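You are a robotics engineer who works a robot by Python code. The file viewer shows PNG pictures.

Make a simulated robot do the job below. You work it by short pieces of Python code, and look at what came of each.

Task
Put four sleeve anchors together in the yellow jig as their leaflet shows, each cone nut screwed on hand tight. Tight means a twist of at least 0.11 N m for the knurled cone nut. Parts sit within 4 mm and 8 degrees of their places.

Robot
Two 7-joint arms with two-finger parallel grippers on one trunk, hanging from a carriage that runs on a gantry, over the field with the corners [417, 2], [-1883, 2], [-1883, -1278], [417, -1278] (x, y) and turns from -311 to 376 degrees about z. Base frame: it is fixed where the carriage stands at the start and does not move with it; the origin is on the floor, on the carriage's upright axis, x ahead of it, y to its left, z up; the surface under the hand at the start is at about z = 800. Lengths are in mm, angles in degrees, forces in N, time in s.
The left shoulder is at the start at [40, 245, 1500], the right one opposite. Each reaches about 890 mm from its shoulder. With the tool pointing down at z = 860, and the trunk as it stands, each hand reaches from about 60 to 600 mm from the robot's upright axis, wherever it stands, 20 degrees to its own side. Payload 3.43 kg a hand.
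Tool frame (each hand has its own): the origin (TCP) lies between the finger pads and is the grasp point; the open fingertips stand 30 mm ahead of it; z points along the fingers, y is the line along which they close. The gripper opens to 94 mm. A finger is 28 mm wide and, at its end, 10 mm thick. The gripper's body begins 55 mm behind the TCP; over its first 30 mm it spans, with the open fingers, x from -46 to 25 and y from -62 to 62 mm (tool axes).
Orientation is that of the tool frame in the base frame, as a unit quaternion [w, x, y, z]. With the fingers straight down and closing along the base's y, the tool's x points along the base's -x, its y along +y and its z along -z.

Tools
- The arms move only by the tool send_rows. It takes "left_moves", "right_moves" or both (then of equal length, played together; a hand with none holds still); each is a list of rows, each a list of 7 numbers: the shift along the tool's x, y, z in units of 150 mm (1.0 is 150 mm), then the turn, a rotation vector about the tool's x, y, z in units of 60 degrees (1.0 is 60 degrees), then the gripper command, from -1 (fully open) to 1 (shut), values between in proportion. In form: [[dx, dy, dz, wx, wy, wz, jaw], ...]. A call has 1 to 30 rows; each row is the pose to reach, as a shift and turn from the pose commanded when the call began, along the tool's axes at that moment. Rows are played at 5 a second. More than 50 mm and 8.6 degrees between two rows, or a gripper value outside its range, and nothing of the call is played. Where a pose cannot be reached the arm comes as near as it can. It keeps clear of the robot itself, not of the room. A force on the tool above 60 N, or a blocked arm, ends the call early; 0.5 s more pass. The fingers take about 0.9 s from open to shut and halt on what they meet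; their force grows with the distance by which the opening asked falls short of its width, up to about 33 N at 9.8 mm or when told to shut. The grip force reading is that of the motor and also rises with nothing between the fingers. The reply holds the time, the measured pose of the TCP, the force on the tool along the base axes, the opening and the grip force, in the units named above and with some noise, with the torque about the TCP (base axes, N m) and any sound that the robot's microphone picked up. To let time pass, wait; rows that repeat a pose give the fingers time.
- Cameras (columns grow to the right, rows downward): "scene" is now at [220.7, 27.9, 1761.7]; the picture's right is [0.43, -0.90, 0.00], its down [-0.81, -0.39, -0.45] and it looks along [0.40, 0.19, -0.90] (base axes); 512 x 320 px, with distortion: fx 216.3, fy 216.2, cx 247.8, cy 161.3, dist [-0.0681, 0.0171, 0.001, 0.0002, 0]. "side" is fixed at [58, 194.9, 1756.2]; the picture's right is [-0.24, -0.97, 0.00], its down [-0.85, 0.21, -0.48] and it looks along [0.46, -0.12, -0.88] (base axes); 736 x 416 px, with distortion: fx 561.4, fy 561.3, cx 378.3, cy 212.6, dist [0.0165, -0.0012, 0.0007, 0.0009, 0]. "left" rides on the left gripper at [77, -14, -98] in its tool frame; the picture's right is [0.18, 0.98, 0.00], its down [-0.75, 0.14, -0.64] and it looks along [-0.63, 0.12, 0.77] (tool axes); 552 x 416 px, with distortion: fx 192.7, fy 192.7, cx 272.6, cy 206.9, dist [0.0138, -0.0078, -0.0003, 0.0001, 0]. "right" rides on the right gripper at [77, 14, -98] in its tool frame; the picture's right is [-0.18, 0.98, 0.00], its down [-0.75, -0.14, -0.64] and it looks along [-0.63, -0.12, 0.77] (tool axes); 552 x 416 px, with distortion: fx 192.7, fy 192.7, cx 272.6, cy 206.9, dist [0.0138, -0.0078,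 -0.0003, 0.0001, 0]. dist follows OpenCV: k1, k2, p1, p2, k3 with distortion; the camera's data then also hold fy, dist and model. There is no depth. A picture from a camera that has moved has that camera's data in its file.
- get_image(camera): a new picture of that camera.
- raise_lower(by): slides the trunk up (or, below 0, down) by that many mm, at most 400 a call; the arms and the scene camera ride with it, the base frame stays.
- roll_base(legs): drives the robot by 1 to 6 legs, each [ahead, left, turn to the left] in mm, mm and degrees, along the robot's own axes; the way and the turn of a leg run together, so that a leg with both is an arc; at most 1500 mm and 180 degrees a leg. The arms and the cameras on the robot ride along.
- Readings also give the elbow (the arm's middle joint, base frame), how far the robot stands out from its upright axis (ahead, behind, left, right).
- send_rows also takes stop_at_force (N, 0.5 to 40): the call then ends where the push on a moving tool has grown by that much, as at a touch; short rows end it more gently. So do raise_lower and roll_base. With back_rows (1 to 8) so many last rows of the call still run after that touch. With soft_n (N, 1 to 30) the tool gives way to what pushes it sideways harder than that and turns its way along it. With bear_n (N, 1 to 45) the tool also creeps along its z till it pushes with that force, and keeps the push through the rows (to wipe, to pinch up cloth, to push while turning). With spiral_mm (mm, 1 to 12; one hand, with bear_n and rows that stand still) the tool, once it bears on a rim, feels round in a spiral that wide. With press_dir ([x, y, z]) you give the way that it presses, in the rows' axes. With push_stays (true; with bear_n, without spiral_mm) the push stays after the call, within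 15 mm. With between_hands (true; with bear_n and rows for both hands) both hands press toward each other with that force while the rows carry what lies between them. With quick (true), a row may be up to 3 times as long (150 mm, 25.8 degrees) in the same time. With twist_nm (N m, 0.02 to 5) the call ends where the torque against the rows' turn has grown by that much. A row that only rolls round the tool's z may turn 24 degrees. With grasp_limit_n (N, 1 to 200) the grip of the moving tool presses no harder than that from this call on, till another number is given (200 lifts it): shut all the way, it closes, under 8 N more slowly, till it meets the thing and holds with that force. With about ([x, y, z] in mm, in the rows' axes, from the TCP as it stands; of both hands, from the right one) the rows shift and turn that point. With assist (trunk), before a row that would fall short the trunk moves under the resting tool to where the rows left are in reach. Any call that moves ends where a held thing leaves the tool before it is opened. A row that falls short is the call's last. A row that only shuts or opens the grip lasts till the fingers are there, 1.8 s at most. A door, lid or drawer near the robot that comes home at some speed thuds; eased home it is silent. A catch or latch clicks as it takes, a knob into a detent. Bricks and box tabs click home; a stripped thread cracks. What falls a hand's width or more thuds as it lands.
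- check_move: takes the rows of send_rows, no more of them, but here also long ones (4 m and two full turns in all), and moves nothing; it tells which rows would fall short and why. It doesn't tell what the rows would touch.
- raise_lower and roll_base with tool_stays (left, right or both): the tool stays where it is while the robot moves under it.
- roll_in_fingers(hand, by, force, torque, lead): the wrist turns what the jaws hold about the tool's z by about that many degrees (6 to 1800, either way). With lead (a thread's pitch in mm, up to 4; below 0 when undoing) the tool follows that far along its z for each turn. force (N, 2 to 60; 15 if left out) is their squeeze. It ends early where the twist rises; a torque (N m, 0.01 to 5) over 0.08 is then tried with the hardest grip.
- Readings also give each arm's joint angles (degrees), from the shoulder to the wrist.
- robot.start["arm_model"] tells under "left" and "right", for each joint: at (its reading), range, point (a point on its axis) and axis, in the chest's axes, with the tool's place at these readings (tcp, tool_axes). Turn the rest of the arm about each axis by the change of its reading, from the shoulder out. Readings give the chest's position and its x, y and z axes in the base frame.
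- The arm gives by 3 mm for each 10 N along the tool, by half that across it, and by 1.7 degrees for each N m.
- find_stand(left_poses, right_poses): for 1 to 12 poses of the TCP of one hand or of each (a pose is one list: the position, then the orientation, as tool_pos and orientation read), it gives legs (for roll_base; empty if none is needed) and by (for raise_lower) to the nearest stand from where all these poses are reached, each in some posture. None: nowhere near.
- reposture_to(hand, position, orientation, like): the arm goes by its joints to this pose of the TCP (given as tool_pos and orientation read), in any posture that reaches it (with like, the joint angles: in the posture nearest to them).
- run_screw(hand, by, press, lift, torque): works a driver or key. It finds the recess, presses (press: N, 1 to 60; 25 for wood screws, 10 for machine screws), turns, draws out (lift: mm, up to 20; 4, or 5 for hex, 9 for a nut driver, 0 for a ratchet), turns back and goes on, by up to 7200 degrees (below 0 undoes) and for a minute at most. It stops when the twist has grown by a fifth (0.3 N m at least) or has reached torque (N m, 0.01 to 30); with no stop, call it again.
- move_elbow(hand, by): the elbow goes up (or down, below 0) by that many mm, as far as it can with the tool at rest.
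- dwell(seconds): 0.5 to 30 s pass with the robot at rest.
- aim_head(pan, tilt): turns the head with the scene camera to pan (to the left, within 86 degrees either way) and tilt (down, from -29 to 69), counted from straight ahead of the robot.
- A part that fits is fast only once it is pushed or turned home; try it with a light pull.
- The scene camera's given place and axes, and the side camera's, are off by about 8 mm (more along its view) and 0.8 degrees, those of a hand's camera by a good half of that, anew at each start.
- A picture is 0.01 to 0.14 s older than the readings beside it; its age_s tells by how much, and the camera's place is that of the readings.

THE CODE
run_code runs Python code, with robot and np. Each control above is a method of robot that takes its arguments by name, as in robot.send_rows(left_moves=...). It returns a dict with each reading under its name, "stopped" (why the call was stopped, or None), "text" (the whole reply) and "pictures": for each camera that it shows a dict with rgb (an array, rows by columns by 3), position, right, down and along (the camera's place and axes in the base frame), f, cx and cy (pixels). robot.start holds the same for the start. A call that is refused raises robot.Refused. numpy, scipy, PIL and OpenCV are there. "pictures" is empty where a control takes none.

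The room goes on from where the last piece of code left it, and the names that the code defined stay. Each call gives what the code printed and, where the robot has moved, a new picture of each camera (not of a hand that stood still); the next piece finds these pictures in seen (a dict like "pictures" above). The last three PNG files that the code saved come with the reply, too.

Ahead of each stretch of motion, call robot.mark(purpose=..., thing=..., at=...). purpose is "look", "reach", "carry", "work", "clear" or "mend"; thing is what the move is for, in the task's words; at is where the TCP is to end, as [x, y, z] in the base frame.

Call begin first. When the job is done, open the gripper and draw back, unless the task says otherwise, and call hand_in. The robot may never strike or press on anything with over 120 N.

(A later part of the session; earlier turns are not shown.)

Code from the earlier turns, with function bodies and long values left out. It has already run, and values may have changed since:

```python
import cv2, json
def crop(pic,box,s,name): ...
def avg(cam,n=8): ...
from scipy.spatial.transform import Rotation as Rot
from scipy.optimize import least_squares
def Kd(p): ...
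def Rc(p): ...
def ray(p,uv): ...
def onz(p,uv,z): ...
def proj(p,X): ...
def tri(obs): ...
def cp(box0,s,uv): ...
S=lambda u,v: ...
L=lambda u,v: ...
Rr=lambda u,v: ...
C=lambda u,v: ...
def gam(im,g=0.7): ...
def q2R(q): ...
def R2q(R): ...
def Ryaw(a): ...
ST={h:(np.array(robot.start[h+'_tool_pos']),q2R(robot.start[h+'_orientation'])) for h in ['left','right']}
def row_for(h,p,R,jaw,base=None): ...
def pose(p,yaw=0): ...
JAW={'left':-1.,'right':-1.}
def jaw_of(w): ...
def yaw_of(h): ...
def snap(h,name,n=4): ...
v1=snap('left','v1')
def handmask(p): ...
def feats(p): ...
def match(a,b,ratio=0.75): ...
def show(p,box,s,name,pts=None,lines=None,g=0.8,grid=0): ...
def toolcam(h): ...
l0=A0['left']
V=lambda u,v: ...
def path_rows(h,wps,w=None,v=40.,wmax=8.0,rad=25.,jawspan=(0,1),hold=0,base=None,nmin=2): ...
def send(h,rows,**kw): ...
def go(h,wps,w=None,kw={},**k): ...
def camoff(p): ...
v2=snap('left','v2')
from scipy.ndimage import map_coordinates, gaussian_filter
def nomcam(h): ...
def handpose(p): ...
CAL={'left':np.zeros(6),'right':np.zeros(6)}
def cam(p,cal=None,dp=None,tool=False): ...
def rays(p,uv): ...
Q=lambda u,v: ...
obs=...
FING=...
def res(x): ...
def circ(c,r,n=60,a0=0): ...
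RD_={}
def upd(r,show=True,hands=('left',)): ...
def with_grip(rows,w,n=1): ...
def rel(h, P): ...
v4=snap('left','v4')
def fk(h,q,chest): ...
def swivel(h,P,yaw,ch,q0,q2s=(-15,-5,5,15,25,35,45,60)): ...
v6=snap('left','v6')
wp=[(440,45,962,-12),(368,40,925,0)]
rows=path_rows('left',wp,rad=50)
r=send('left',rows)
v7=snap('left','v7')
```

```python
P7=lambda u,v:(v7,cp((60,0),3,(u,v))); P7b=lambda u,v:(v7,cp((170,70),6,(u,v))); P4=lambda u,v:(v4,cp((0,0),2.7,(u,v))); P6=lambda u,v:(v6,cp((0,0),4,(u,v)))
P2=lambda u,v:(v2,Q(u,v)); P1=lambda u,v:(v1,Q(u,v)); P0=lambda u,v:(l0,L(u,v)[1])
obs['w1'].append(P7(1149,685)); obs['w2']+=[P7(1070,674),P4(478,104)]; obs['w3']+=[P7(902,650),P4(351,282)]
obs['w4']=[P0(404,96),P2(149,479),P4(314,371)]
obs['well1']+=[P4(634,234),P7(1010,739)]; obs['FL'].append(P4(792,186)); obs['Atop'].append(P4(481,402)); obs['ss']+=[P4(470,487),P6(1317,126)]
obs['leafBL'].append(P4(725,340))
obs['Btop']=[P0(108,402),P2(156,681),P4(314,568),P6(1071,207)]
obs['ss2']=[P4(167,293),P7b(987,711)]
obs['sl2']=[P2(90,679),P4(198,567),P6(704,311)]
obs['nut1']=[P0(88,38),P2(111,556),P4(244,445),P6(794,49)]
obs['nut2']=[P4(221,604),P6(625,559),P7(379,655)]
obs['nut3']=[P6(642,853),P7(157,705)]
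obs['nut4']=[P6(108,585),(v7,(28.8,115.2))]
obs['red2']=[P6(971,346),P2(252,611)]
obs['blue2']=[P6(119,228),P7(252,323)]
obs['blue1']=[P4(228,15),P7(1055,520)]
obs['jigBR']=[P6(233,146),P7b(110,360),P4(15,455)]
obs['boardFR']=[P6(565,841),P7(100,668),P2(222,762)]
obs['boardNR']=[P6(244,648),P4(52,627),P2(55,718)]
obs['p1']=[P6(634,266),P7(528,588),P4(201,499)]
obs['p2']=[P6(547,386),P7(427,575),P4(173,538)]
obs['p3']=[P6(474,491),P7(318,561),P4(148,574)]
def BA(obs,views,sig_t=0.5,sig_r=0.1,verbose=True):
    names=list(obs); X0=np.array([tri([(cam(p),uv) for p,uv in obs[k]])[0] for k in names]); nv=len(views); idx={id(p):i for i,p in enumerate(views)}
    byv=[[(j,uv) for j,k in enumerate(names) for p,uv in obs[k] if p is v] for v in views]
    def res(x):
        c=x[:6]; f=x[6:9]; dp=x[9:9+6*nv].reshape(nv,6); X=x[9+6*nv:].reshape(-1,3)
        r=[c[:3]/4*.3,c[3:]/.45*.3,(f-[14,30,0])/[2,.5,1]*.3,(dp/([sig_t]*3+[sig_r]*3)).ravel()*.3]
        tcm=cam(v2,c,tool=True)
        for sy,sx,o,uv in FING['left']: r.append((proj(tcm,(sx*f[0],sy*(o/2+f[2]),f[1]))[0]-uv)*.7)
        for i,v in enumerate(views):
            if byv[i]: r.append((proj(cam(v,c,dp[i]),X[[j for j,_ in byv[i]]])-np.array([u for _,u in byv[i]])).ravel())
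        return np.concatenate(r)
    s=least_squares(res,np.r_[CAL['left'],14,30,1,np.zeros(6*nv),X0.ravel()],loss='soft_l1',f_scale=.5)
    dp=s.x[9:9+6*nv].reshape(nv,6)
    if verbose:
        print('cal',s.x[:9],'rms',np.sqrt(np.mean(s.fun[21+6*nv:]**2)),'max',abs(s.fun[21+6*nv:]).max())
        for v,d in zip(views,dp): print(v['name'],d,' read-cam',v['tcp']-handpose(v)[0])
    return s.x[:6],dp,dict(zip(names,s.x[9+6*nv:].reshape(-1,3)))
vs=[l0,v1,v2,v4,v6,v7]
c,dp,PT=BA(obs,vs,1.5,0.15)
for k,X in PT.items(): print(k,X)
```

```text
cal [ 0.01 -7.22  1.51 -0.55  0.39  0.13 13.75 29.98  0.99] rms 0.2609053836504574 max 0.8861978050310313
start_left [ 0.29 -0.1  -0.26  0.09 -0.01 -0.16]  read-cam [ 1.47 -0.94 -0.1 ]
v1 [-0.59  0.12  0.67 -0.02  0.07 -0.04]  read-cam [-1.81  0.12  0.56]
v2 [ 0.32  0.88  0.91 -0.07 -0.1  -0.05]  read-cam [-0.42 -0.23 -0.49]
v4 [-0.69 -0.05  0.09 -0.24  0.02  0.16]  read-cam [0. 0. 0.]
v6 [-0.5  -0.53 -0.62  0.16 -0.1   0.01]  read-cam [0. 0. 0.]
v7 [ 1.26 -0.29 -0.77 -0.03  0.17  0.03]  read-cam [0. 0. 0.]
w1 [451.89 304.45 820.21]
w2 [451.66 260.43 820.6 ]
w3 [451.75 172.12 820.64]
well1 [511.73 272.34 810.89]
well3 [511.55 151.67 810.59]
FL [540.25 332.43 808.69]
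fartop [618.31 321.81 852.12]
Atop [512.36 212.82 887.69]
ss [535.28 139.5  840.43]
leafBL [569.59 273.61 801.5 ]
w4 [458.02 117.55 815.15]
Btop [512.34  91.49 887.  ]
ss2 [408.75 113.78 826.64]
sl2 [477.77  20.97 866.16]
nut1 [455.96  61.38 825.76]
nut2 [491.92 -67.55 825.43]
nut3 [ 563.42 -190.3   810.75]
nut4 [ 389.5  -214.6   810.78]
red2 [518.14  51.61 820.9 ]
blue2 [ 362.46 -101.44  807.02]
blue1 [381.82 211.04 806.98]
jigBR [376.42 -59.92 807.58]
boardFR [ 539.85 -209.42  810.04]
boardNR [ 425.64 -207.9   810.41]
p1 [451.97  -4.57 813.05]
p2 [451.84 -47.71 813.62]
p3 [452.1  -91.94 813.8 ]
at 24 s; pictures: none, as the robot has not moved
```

```python
CAL['left']=c.copy()
for v,d in zip(vs,dp): v['dp_ba']=d
def fimg(p):
    if '_f' not in p: p['_f']=np.stack([gaussian_filter(255*(p['rgb'][...,k]/255.)**1.0,0.5) for k in range(3)],-1)
    return p['_f']
def edges(p,cm,X,Tn,w=2.5,pol=None,minc=6):
    """X 3D pts, Tn 3D outward normals. returns image edge points, 2D normals, weights"""
    uv=proj(cm,X); un=proj(cm,X+0.3*Tn[:,0])-uv; ut=proj(cm,X+0.3*Tn[:,1])-uv
    n=np.c_[ut[:,1],-ut[:,0]]; n/=np.linalg.norm(n,axis=1)[:,None]+1e-9; n*=np.sign((n*un).sum(1))[:,None]
    ts=np.arange(-w-.5,w+.51,0.125); G=uv[:,None]+ts[None,:,None]*n[:,None]; F=fimg(p)
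    prof=np.stack([map_coordinates(F[...,k],[G[...,1],G[...,0]],order=3,mode='nearest') for k in range(3)],-1)
    g=(prof[:,8:]-prof[:,:-8]); tt=ts[4:-4]
    m=np.linalg.norm(g,axis=2) if pol is None else g@np.array(pol,float)
    i=np.argmax(m*np.exp(-(tt/(w*1.5))**2/2),1); ok=(i>0)&(i<len(tt)-1)&(m[np.arange(len(i)),i]>minc)
    ok&=(uv[:,0]>3)&(uv[:,0]<548)&(uv[:,1]>3)&(uv[:,1]<412)
    if 'mask' not in p: p['mask']=fingermask(p)
    ok&=p['mask'][np.clip(uv[:,1].round().astype(int),0,415),np.clip(uv[:,0].round().astype(int),0,551)]>0
    return uv+tt[i][:,None]*n,n,ok
def fingermask(p):
    m=np.full(p['rgb'].shape[:2],255,np.uint8); im=cv2.blur(p['rgb'],(3,3)).astype(float)+1
    pur=(im[...,2]/im[...,1]>1.13)&(im[...,0]/im[...,1]>0.98)&(im[...,0]/im[...,1]<1.25)
    pur=cv2.morphologyEx(pur.astype(np.uint8),cv2.MORPH_OPEN,np.ones((3,3))); pur[:145]=0; pur[:,:130]=0; pur[:,430:]=0
    m[cv2.dilate(pur,np.ones((5,5)))>0]=0
    cv2.fillPoly(m,[np.array([(55,416),(128,300),(158,236),(430,262),(470,320),(530,416)])],0); return m
def circ_model(cx,cy,z,r,n=48,arc=None):
    a=np.linspace(0,2*np.pi,n,endpoint=False) if arc is None else np.radians(np.linspace(arc[0],arc[1],n))
    N=np.c_[np.cos(a),np.sin(a),0*a]; T=np.c_[-np.sin(a),np.cos(a),0*a]
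    return np.array([cx,cy,z])+r*N,np.stack([N,T],1)
def hex_model(cx,cy,z,af,a0,n=6):
    X=[];TN=[]
    for k in range(6):
        a=np.radians(a0+30+60*k); N=np.array([np.cos(a),np.sin(a),0]); T=np.array([-np.sin(a),np.cos(a),0])
        for t in np.linspace(-.2,.2,n): X.append(np.array([cx,cy,z])+N*af/2+T*af*t); TN.append([N,T])
    return np.array(X),np.array(TN)
def fit(model,x0,views,prior=None,ws=(3,2,1.5),verbose=True):
    """model(x,cm)-> list of (X,TN,pol)"""
    x=np.array(x0,float); cms=[cam(v) for v in views]
    for w in ws:
        E=[[edges(v,cm,X,TN,w,pol) for X,TN,pol in model(x,cm)] for v,cm in zip(views,cms)]
        def res(x):
            r=[((proj(cm,X)-e)*n).sum(1)[ok] for cm,Ev in zip(cms,E) for (X,TN,pol),(e,n,ok) in zip(model(x,cm),Ev)]
            if prior is not None: r.append((x-x0)/np.array(prior)*1.0)
            return np.concatenate(r)
        s=least_squares(res,x,loss='cauchy',f_scale=0.35); x=s.x
    if verbose: print('  fit',x,'n',len(s.fun),'med',round(float(np.median(abs(s.fun))),2))
    fit.E=E; return x
def overlay(model,x,v,name,s=8,pad=14,g=0.7):
    cm=cam(v); uv=np.concatenate([proj(cm,X) for X,_,_ in model(x,cm)])
    box=(int(uv[:,0].min()-pad),int(uv[:,1].min()-pad),int(uv[:,0].max()+pad),int(uv[:,1].max()+pad))
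    return show(v,box,s,name,pts=uv,g=g)
def jigmodel(x,cm):
    out=[]
    for i in range(4):
        cx=x[0]+x[2]*np.sin(np.radians(x[3]))*(i-1.5); cy=x[1]-x[2]*np.cos(np.radians(x[3]))*(i-1.5)
        out+=[(*circ_model(cx,cy,x[4],x[5]),(0.7,0.7,0)),(*hex_model(cx,cy,x[4],x[6],x[7]),None)]
    return out
c7=cam(v7)
for uv in [(499,327),(662,358),(814,387),(957,415)]: print(onz(c7,P7(*uv)[1],813))
xj=fit(jigmodel,[351,60,54.5,0,813,15,19,0],[v7],prior=[10,10,5,5,.05,5,5,20],ws=(4,3,2,1.5))
overlay(jigmodel,xj,v7,'a.png',7)
```

```text
[346.35 -19.75 813.  ]
[346.03  34.75 813.  ]
[345.88  89.2  813.  ]
[346.06 143.98 813.  ]
  fit [348.28  59.77  53.02   1.34 813.    16.41  23.36  -1.55] n 267 med 0.45
at 24 s; pictures: a.png
```

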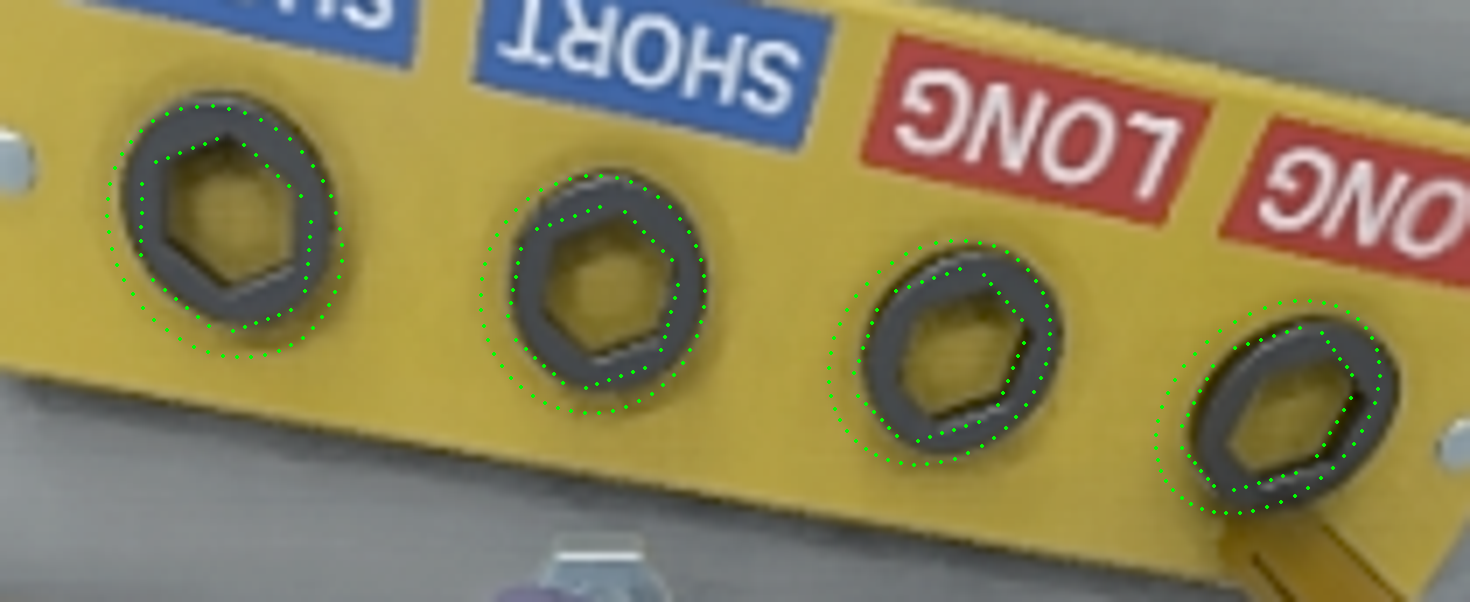

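```python
def facing(X,TN,cm): 
    d=cm['position']-X; d[:,2]=0; return (d*TN[:,0]).sum(1)/ (np.linalg.norm(d,axis=1)+1e-9)
def cyl_sil(cx,cy,z0,z1,r,cm,n=48,ref=None):
    X,TN=circ_model(cx,cy,z1,r,n); Xr,_=circ_model(*(ref or (cx,cy)),z1,r,n); f=facing(Xr,TN,cm); X[f>0,2]=z0; return X,TN
def jigmodel(x,cm):
    out=[]
    for i in range(4):
        cx=x[0]+x[2]*np.sin(np.radians(x[3]))*(i-1.5); cy=x[1]-x[2]*np.cos(np.radians(x[3]))*(i-1.5); ref=(346,62-54.6*(i-1.5))
        X,TN=hex_model(cx,cy,x[4],x[6],x[7]); Xr,TNr=hex_model(*ref,813,18,0); X[facing(Xr,TNr,cm)<0,2]=x[8]
        out+=[(*cyl_sil(cx,cy,x[8],x[4],x[5],cm,ref=ref),(0.7,0.7,0)),(X,TN,(-.7,-.7,0))]
    return out
xj=fit(jigmodel,[346,62,54.6,0,812,14.3,18,0,807.6],[v7],prior=[10,10,5,5,5,5,5,20,.05],ws=(2.5,2,1.5))
overlay(jigmodel,xj,v7,'a.png',7)
```

```text
fit [347.16  62.78  54.9    0.04 812.95  14.69  17.85  -0.13 807.6 ] n 312 med 0.11
at 24 s; pictures: a.png
```

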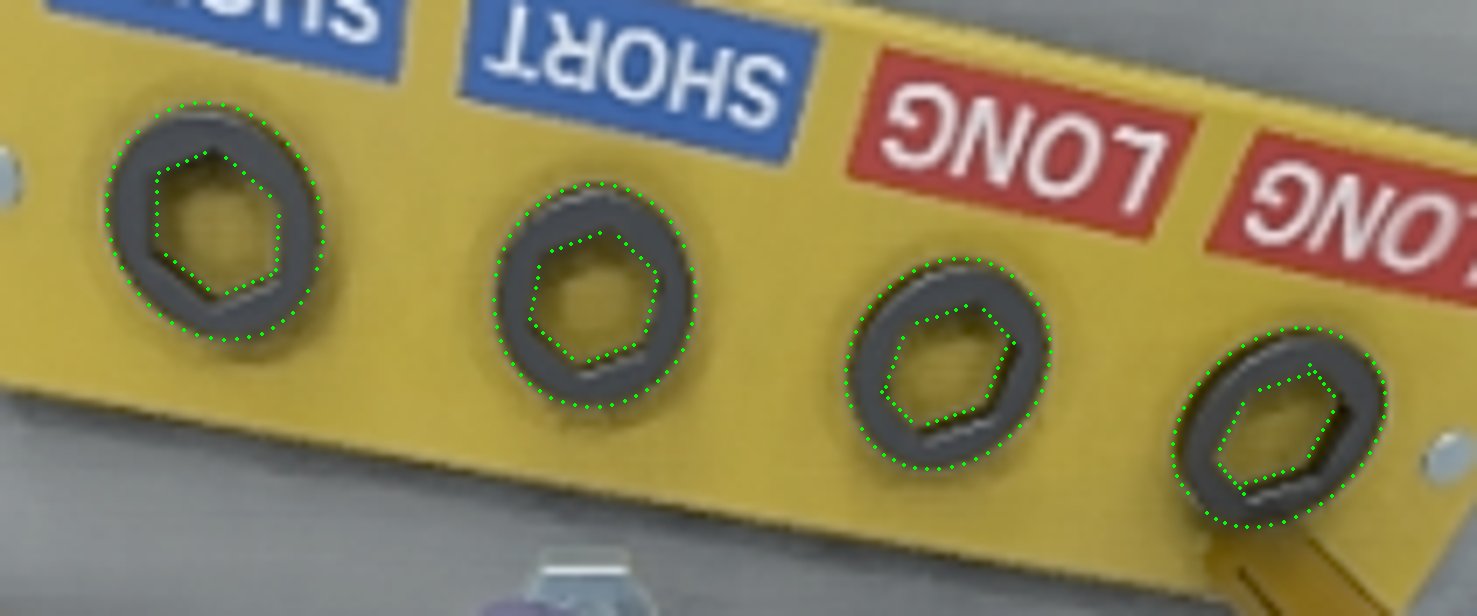

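```python
JIG=[np.array([347.15,62.78-54.9*(i-1.5)]) for i in range(4)]; print(JIG)
def hex_sil(cx,cy,z0,z1,af,a0,cm,ref,n=8):
    X,TN=hex_model(cx,cy,z1,af,a0,n); Xr,TNr=hex_model(ref[0],ref[1],z1,af,ref[2],n); X[facing(Xr,TNr,cm)>0,2]=z0; return X,TN
T,R=ST['left']; b=T+R.apply([-1.35,-.25,65.2]); print(b)
def headmodel(x,cm): return [(*hex_sil(x[0],x[1],b[2],b[2]+6.4,17,x[2],cm,(b[0],b[1],40)),None)]
for uv in [(272.8,157.8),(285.3,157.8),(290.7,166.2)]: print(onz(cam(v7),uv,b[2]+6.4))
xb=fit(headmodel,[b[0],b[1],40],[v7],prior=[3,3,10],ws=(2,1.5,1))
overlay(headmodel,xb,v7,'a.png',16); print(rel('left',[xb[0],xb[1],b[2]]))
# the same head before the grasp, on the table
b2=np.array([618,322,796.5])
def headmodel2(x,cm): return [(*hex_model(x[0],x[1],b2[2]+6.4,x[3],x[2]),None)]
xb2=fit(headmodel2,[618,322,39.5,17],[v2],prior=[3,3,10,1],ws=(2,1.5,1)); overlay(headmodel2,xb2,v2,'b.png',16)
```

```text
[array([347.15, 145.13]), array([347.15,  90.23]), array([347.15,  35.33]), array([347.15, -19.57])]
[370.09  36.03 859.39]
[364.42  29.9  865.79]
[362.5   40.57 865.79]
[369.5   47.13 865.79]
  fit [371.74  37.09  40.94] n 33 med 0.14
[-2.99  0.8  65.2 ]
  fit [617.95 321.37  39.4   17.42] n 37 med 0.12
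at 24 s; pictures: a.png, b.png
```

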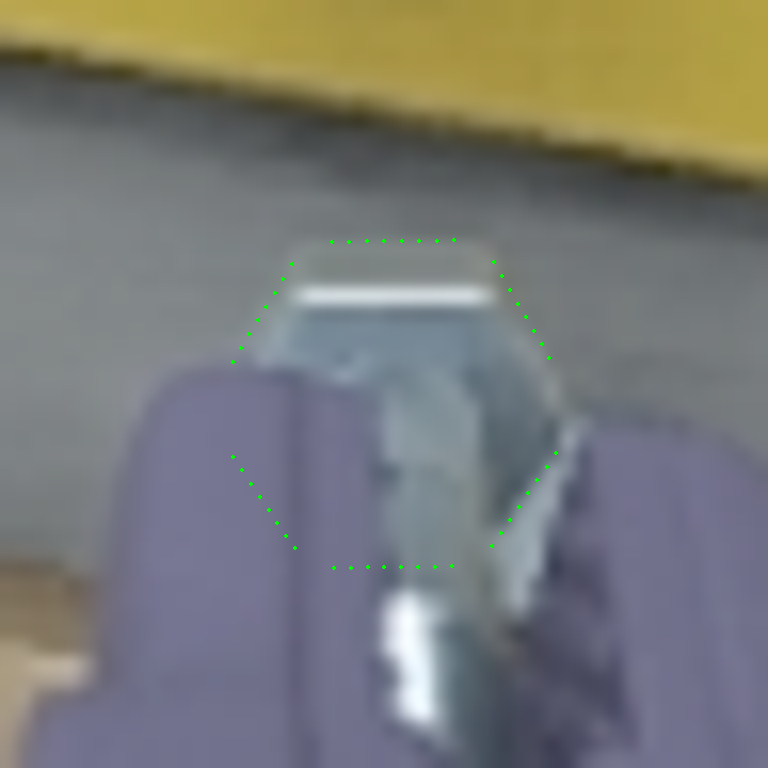

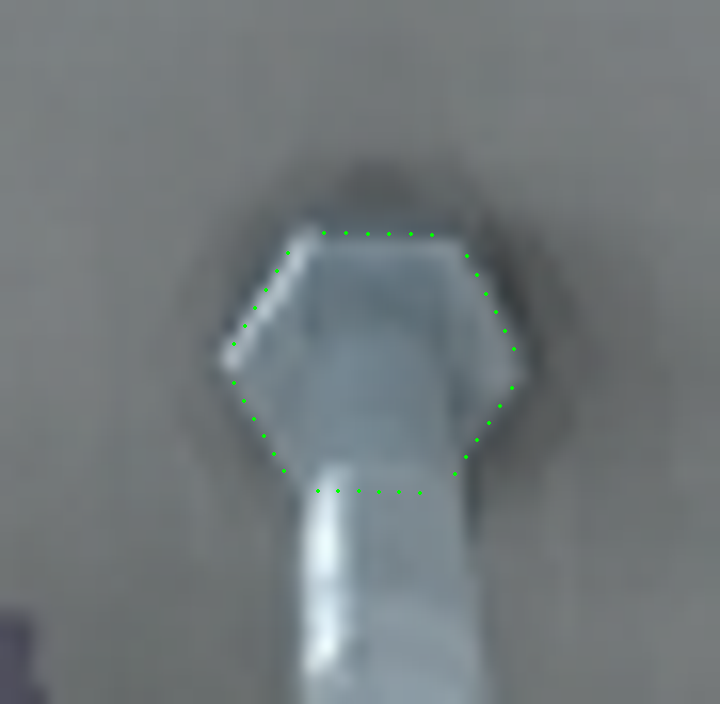

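```python
def tcp_for(xy,zbot,yaw,off):
    return np.r_[np.r_[xy,zbot]-Ryaw(yaw).apply(off),yaw]
off=np.array([-2.9,0.5,65.2])
r=go('left',[tcp_for(JIG[2],817,19.7,off)],v=25,wmax=6)
v8=snap('left','v8')
print('bolt bottom',ST['left'][0]+ST['left'][1].apply(off))
xj8=fit(jigmodel,xj,[v8],prior=[10,10,.05,5,.1,.1,.1,20,.05],ws=(2.5,2,1.5))
overlay(jigmodel,xj8,v8,'a.png',6)
xj78=fit(jigmodel,xj,[v7,v8],prior=[10,10,5,5,5,5,5,20,5],ws=(2.5,2,1.5))
```

```text
t=25.6 left p=[345.2   36.11 882.18] (read-p [0.3  0.49 1.92]) yaw=19.5 tilt=[-0.01 -0.07] F=[-0.8, 0.4, -1.2] T=[0.01, 0.03, 0.0] open=8.3 gf=33.0 elb=[254.2, 267.1, 1328.5] stop=None
  >> ["left joints allow a turn about the tool's z of: [330.0, -170.0]", 'stops so far: 1']
bolt bottom [347.84  37.54 816.98]
  fit [348.36  62.55  54.91   0.02 812.95  14.67  18.08  -0.14 807.6 ] n 259 med 0.12
  fit [347.17  62.31  54.56   0.21 814.04  14.65  17.62   1.18 809.21] n 570 med 0.3
at 26 s; pictures: scene, left, side, a.png
```

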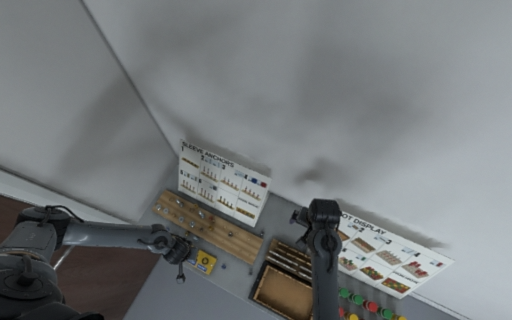

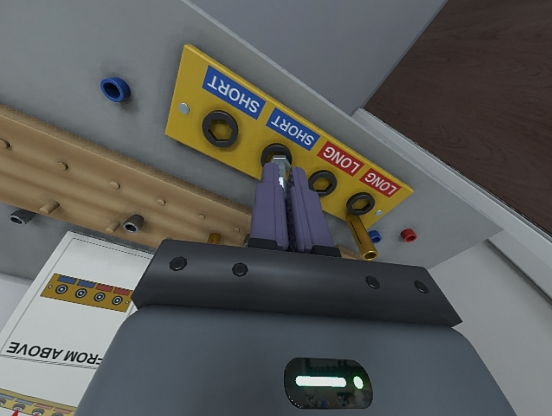

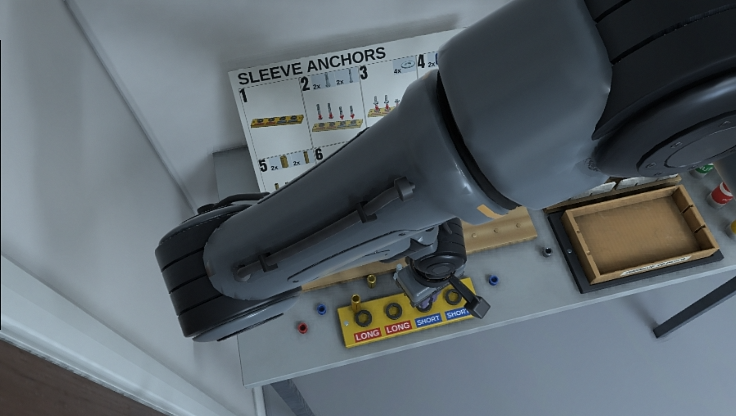

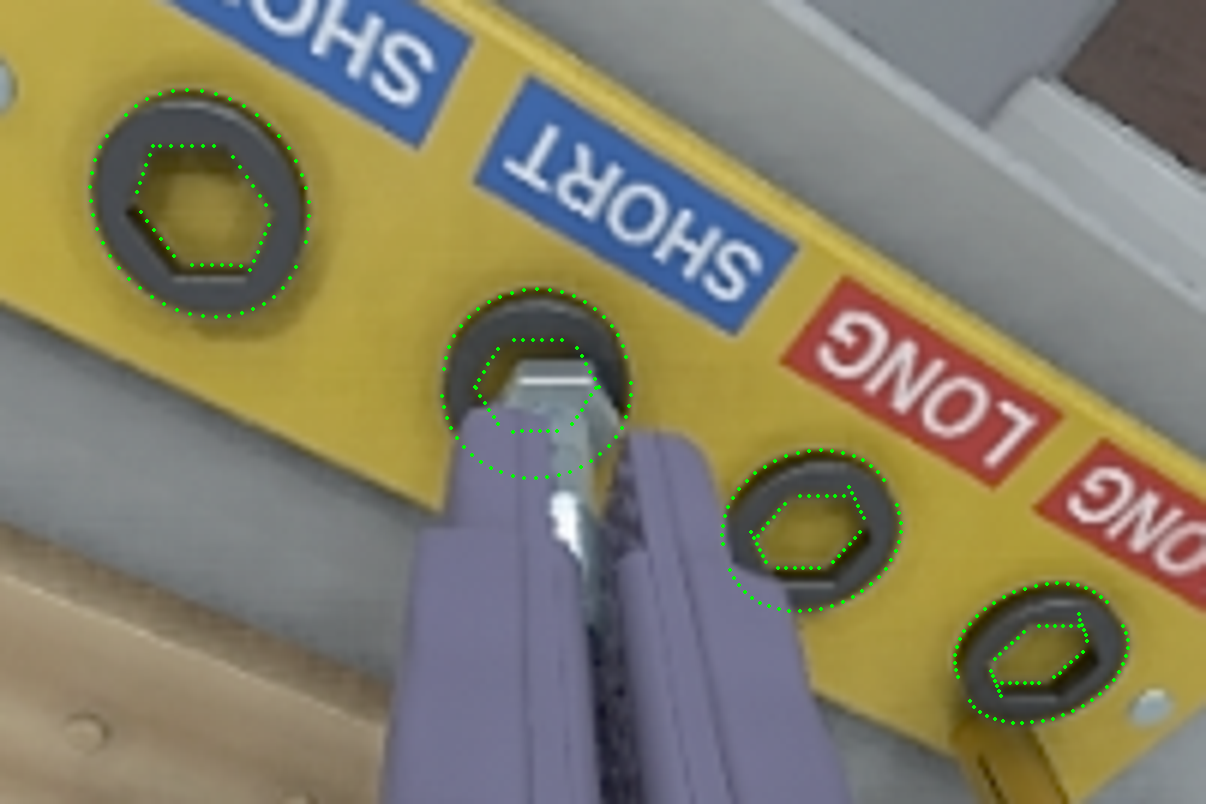

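```python
def sock(x,i): return np.array([x[0]+x[2]*np.sin(np.radians(x[3]))*(i-1.5),x[1]-x[2]*np.cos(np.radians(x[3]))*(i-1.5)])
def locjig(v,x0=None,verbose=True):
    return fit(jigmodel,xj if x0 is None else x0,[v],prior=[10,10,.05,5,.1,.1,.1,20,.05],ws=(2.5,2,1.5),verbose=verbose)
def step(h,d,dyaw=0,n=2,w=None,**kw):
    p,R=ST[h]; j=JAW[h] if w is None else jaw_of(w)
    rows=[[float(x) for x in row_for(h,p+np.array(d)*k/n,Rot.from_euler('z',dyaw*k/n,degrees=True)*R,j)] for k in range(1,n+1)]
    return send(h,rows,**kw)
bb=ST['left'][0]+ST['left'][1].apply(off); d=np.r_[sock(xj8,2)-bb[:2],-2.5]; print(d)
r=step('left',d)
v9=snap('left','v9'); xj9=locjig(v9,xj8); bb=ST['left'][0]+ST['left'][1].apply(off); print(sock(xj9,2)-bb[:2],bb)
show(v9,(250,130,310,190),14,'a.png',g=.6)
```

```text
[ 0.52 -2.44 -2.5 ]
t=26.3 left p=[345.29  35.01 879.72] (read-p [ 1.11 -0.51  0.88]) yaw=19.4 tilt=[-0.04  0.05] F=[-0.2, 0.9, -0.4] T=[0.02, -0.01, 0.01] open=8.3 gf=32.9 elb=[252.2, 266.1, 1328.9] stop=None
  >> ["left joints allow a turn about the tool's z of: [330.0, -170.0]", 'stops so far: 1']
  fit [347.71  63.93  54.99  -0.01 812.95  14.67  18.08  -1.12 807.6 ] n 277 med 0.12
[-0.1   0.04] [347.8   36.4  814.52]
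at 26 s; pictures: scene, side, a.png
```

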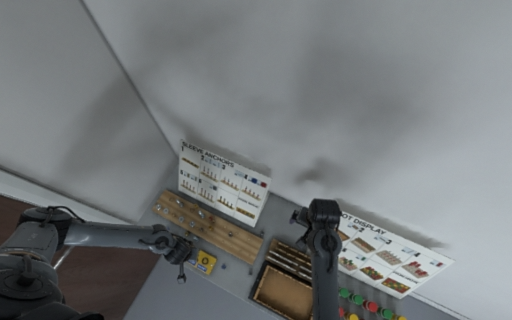

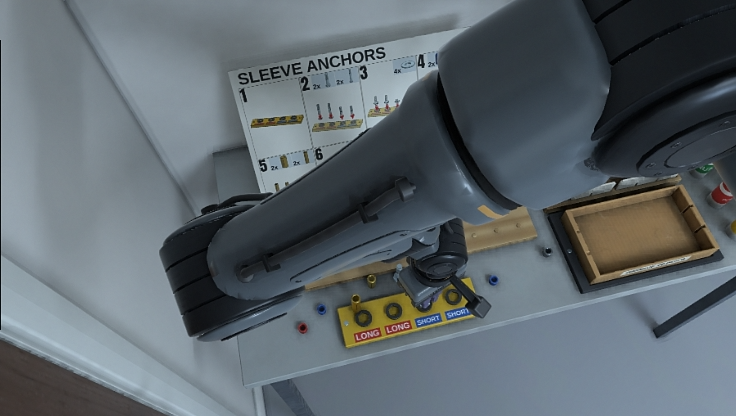

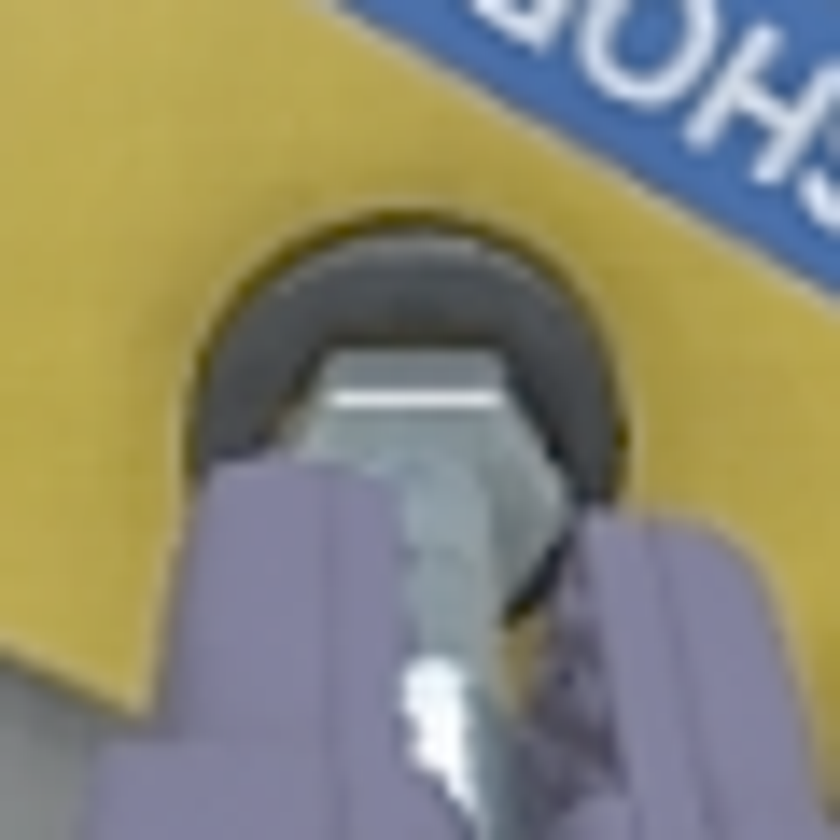

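```python
z0=RD_['left'][0][2]
r=step('left',(0,0,-9.5),n=4,stop_at_force=5)
v10=snap('left','v10'); xj10=locjig(v10,xj9); bb=ST['left'][0]+ST['left'][1].apply(off); print(sock(xj10,2)-bb[:2],bb,RD_['left'][0][2]-z0)
show(v10,(250,130,310,190),14,'a.png',g=.6)
```

```text
t=27.8 left p=[344.8   34.47 872.79] (read-p [ 1.1  -1.17  1.01]) yaw=19.5 tilt=[-0.  0.] F=[-0.7, 0.0, -0.3] T=[0.02, 0.02, 0.0] open=8.3 gf=33.5 elb=[257.9, 260.9, 1326.8] stop=stopped in row 4 (left hand): the force on the tool changed by as much as was asked; the commanded pose now lies on the row's line, as far along as the tool got
  >> ["left joints allow a turn about the tool's z of: [330.0, -170.0]", 'stops so far: 1', "stopped in row 4 (left hand): the force on the tool changed by as much as was asked; the commanded pose now lies on the row's line, as far along as the tool got"]
  fit [347.36  64.09  55.03   0.03 812.95  14.71  18.09   0.12 807.61] n 257 med 0.11
[0.01 0.67] [347.37  35.91 807.59] -6.800000000000068
at 28 s; pictures: scene, left, side, a.png
```

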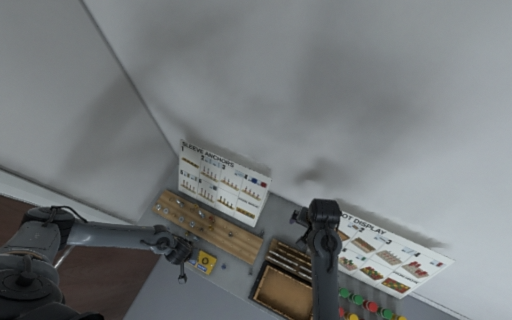

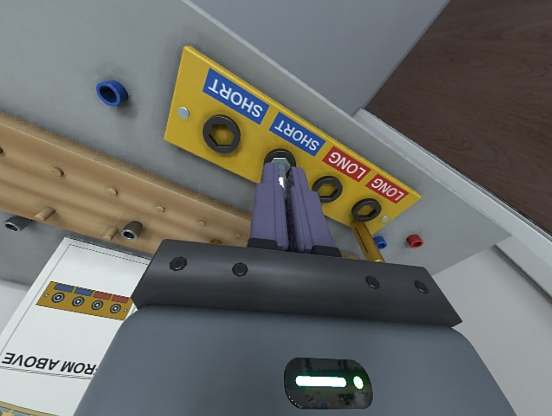

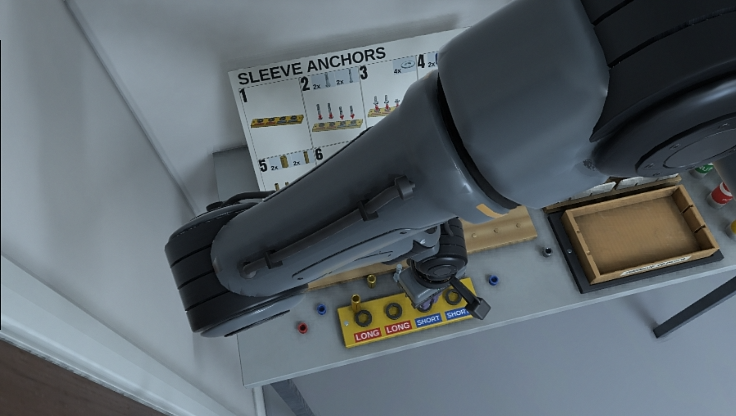

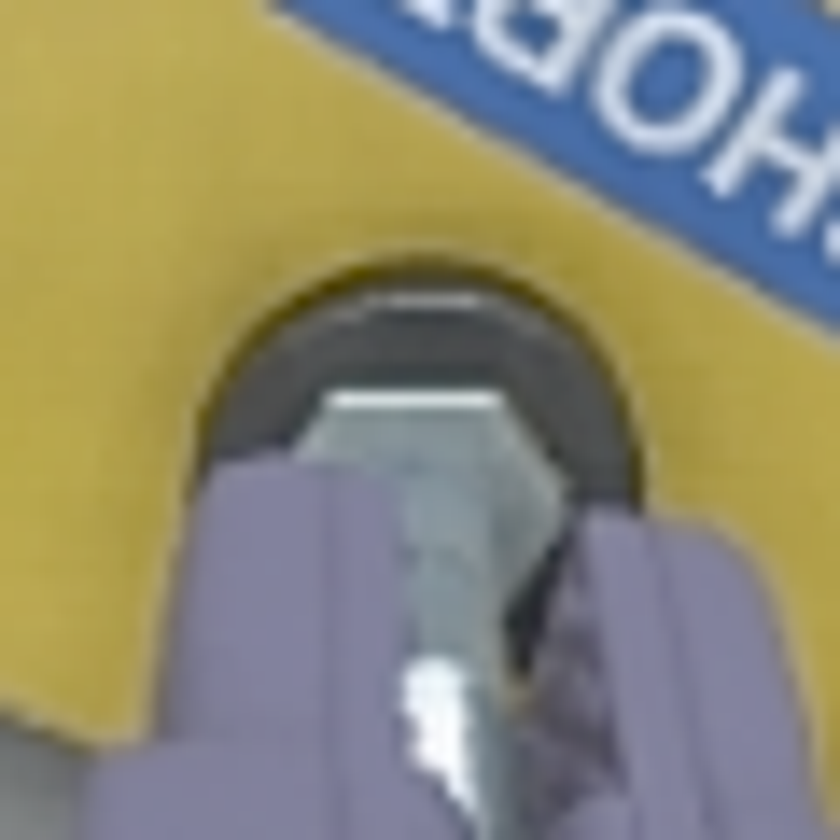

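```python
c7=cam(v7)
for uv in [(427,171),(585,207),(579,267),(427,236),(610,212),(760,244),(745,302),(605,271),(787,251),(921,282),(903,334),(770,305),(946,287),(1074,315),(1047,363),(925,337),(362,150),(1122,318),(385,390)]: print(onz(c7,P7(*uv)[1],807.6)[:2],end=' ')
def rect_model(x0,x1,y0,y1,z,nx=4,ny=10,sides='nflr'):
    X=[];TN=[]
    for s in sides:
        if s in 'nf':
            for t in np.linspace(.08,.92,ny): X.append([x0 if s=='n' else x1,y0+(y1-y0)*t,z]); TN.append([[-1 if s=='n' else 1,0,0],[0,1,0]])
        else:
            for t in np.linspace(.2,.8,nx): X.append([x0+(x1-x0)*t,y0 if s=='r' else y1,z]); TN.append([[0,-1 if s=='r' else 1,0],[1,0,0]])
    return np.array(X,float),np.array(TN,float)
JX,JY,JZ=347.5,62.8,807.6
def jigworld(g,cm,rings=(0,1,2,3),hexes=(0,1,2,3),labels=(0,1,2,3)):
    # g: spacing, ring top z, ring r, hex af, label x0, label x1, label halfwidth, label dy
    out=[]
    for i in range(4):
        cy=JY-g[0]*(i-1.5); ref=(JX,JY-55*(i-1.5))
        if i in rings: out.append((*cyl_sil(JX,cy,JZ,g[1],g[2],cm,ref=ref),(.7,.7,0)))
        if i in hexes:
            X,TN=hex_model(JX,cy,g[1],g[3],0); Xr,TNr=hex_model(*ref,813,18,0); X[facing(Xr,TNr,cm)<0,2]=JZ; out.append((X,TN,(-.7,-.7,0)))
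        if i in labels: out.append((*rect_model(g[4],g[5],cy+g[7]-g[6],cy+g[7]+g[6],JZ),(.2,1,-.1) if i<2 else (.7,.5,-.5)))
    return out
def jointfit(models,g0,gprior,views,dp0,sig_t=1.,sig_r=.12,ws=(2.5,1.5,1.2),freecal=False):
    ng=len(g0); x0=np.r_[g0,np.ravel(dp0),CAL['left']]; x=x0.copy(); nv=len(views)
    pri=np.r_[gprior,([sig_t]*3+[sig_r]*3)*nv,[1e-3]*6 if not freecal else [1,1,1,.2,.2,.2]]
    cams=lambda x:[cam(v,x[-6:],x[ng+6*i:ng+6*i+6]) for i,v in enumerate(views)]
    for w in ws:
        E=[[edges(v,cm,X,TN,w,pol) for X,TN,pol in m(x[:ng],cm)] for v,cm,m in zip(views,cams(x),models)]
        def res(x):
            r=[((proj(cm,X)-e)*n).sum(1)[ok] for cm,Ev,m in zip(cams(x),E,models) for (X,TN,pol),(e,n,ok) in zip(m(x[:ng],cm),Ev)]
            return np.concatenate(r)
        def res2(x):
            r=res(x); r=np.sign(r)*.35*np.sqrt(np.log1p((r/.35)**2)); return np.r_[r,(x-x0)/pri*.6]
        s=least_squares(res2,x); x=s.x
    r=res(x); jointfit.q=(len(r),round(float(np.median(abs(r))),2))
    return x[:ng],x[ng:-6].reshape(nv,6),x[-6:]
```

```text
[309.96 -42.27] [310.     3.71] [325.68   3.74] [326.07 -43.03] [309.85  11.26] [309.41  58.35] [325.63  58.55] [325.26  12.  ] [309.65  67.26] [309.95 112.88] [325.33 114.45] [325.    66.94] [309.81 121.6 ] [309.69 168.19] [325.04 168.84] [324.87 122.31] [308.5  -60.14] [307.57 184.78] [375.97 -60.01]
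at 28 s; pictures: none, as the robot has not moved
```

```python
vv=[v7,v8,v9,v10]
dp0=np.array([[.35,0,0,0,0,0],[-.85,.25,0,0,0,0],[-.2,-1.1,0,0,0,0],[.15,-1.3,0,0,0,0]],float)
ms=[jigworld]+[lambda g,cm:jigworld(g,cm,hexes=(0,1,3))]*3
G,dps,cl=jointfit(ms,[55,813,14.7,18,311,326.7,23.3,0],[1]*8,vv,dp0); print(G,jointfit.q,cl)
for v,d in zip(vv,dps):
    v['dp']=d; print(v['name'],d,handpose(v)[0]+d[:3])
overlay(jigworld,G,v10,'a.png',5); overlay(jigworld,G,v7,'b.png',5)
print('commanded v7->v8',tcp_for(JIG[2],817,19.7,off)[:3]-handpose(v7)[0])
```

```text
[ 54.95 812.82  14.7   18.03 309.89 326.05  23.35   0.02] (1461, 0.07) [ 0.01 -7.22  1.51 -0.55  0.39  0.13]
v7 [ 0.27  0.07  0.2  -0.05 -0.   -0.06] [368.87  36.28 924.78]
v8 [-0.89  0.29  0.06 -0.05  0.01 -0.05] [344.3   36.41 882.23]
v9 [-0.18 -1.   -0.17 -0.05 -0.02  0.01] [345.1   34.   879.55]
v10 [ 0.24 -1.09 -0.29 -0.05  0.   -0.05] [345.04  33.39 872.51]
commanded v7->v8 [-24.01  -2.33 -42.39]
at 28 s; pictures: a.png, b.png
```

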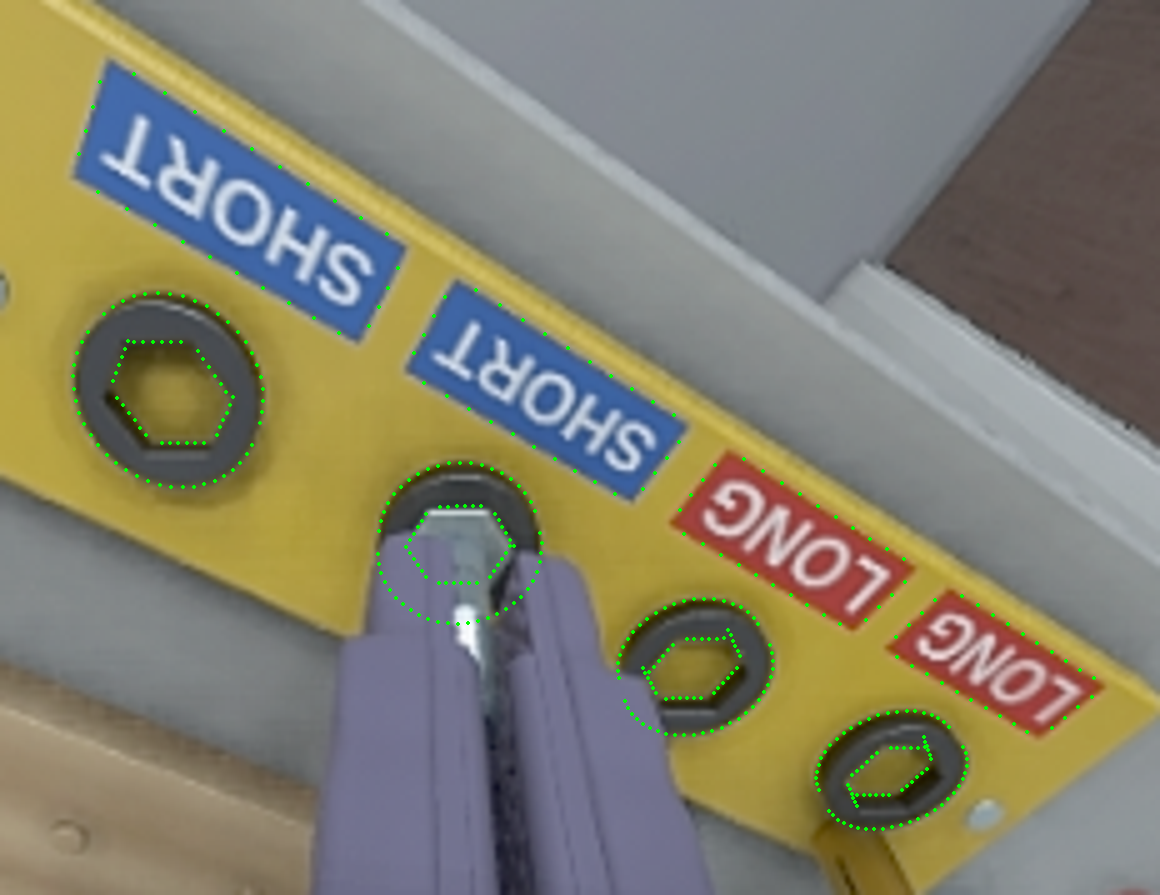

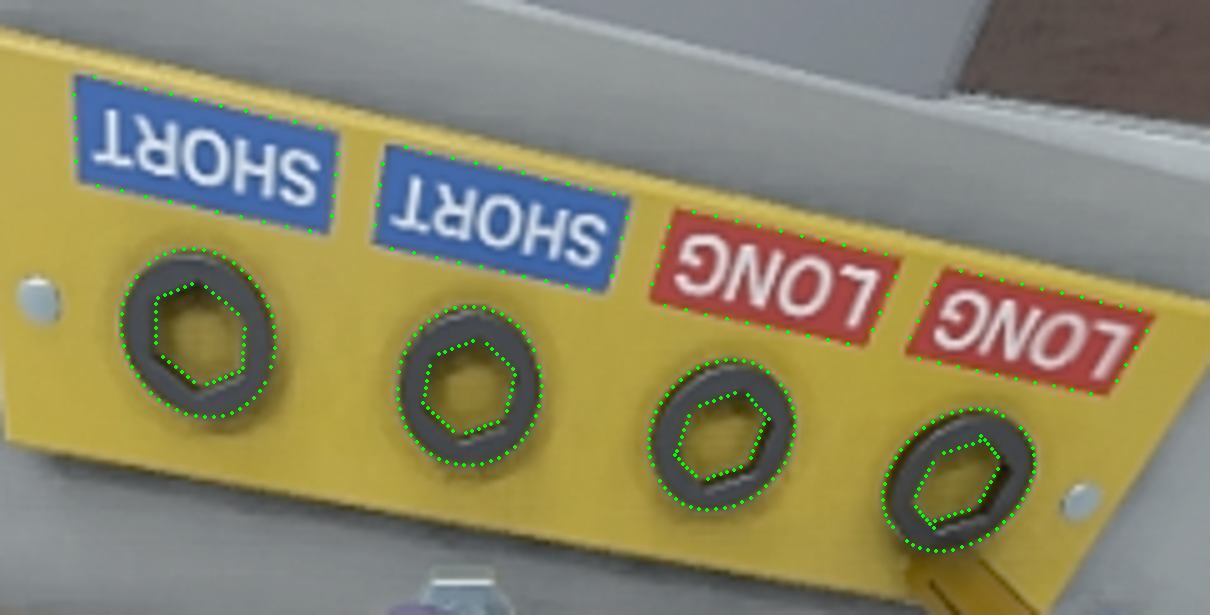

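```python
JIG=[np.array([JX,JY-G[0]*(i-1.5)]) for i in range(4)]
FREE=[0,1,3]; RINGS=[0,1,2,3]
def locate(v,model=None,set_st=True,dp0=None):
    m=model or (lambda g,cm:jigworld(G,cm,rings=RINGS,hexes=FREE))
    _,d,_=jointfit([m],[0.],[1.],[v],np.array([[0,0,0,-.05,0,-.04]]) if dp0 is None else np.array([dp0]),sig_t=1.2,sig_r=.06,ws=(3,1.5,1.2))
    v['dp']=d[0]; T,R=handpose(v); T=T+d[0][:3]; R=Rot.from_rotvec(np.radians(d[0][3:]))*Rot.from_matrix(R)
    print('  loc',v['name'],'dp',d[0],jointfit.q,'tcp',T)
    if set_st: ST[v['hand']]=(T,R)
    return T,R
locate(v10)
print(onz(cam(v4),P4(76,397)[1],852.1),onz(cam(v4),P4(173,355)[1],803))
def release_rows(h,w,n=2):
    j0=JAW[h]; return [[0.,0,0,0,0,0,jaw_of(w)]]
def let_go_and(h,w_open,wps,w=None,**k):
    pre=release_rows(h,w_open); JAW[h]=jaw_of(w_open)
    return send(h,pre+path_rows(h,wps,w,**k))
robot.mark(purpose='clear',thing='short bolt',at=[345,34,905])
p=ST['left'][0]; y=yaw_of('left')
robot.mark(purpose='reach',thing='second short bolt',at=[409,63,862])
r=let_go_and('left',28,[(p[0],p[1],912,y),(409,63,898,0)],32,rad=14,v=30)
v11=snap('left','v11'); locate(v11)
show(v11,(180,20,420,220),6,'a.png',g=.7,grid=10)
```

```text
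loc v10 dp [ 0.24 -1.06 -0.28 -0.07  0.   -0.05] (342, 0.07) tcp [345.04  33.41 872.52]
[410.41  65.21 852.1 ] [410.68  65.44 803.  ]
t=30.4 left p=[409.79  64.95 896.73] (read-p [0.61 0.55 0.87]) yaw=0.2 tilt=[-0.1   0.03] F=[-0.1, -0.2, -0.5] T=[0.0, -0.02, -0.03] open=32.3 gf=0.1 elb=[289.9, 274.3, 1340.5] stop=None
  >> ["left joints allow a turn about the tool's z of: [310.0, -190.0]", 'stops so far: 1']
  loc v11 dp [ 0.76  0.16  0.18 -0.06 -0.01 -0.11] (335, 0.08) tcp [410.54  65.1  896.91]
at 30 s; pictures: scene, left, side, a.png
```

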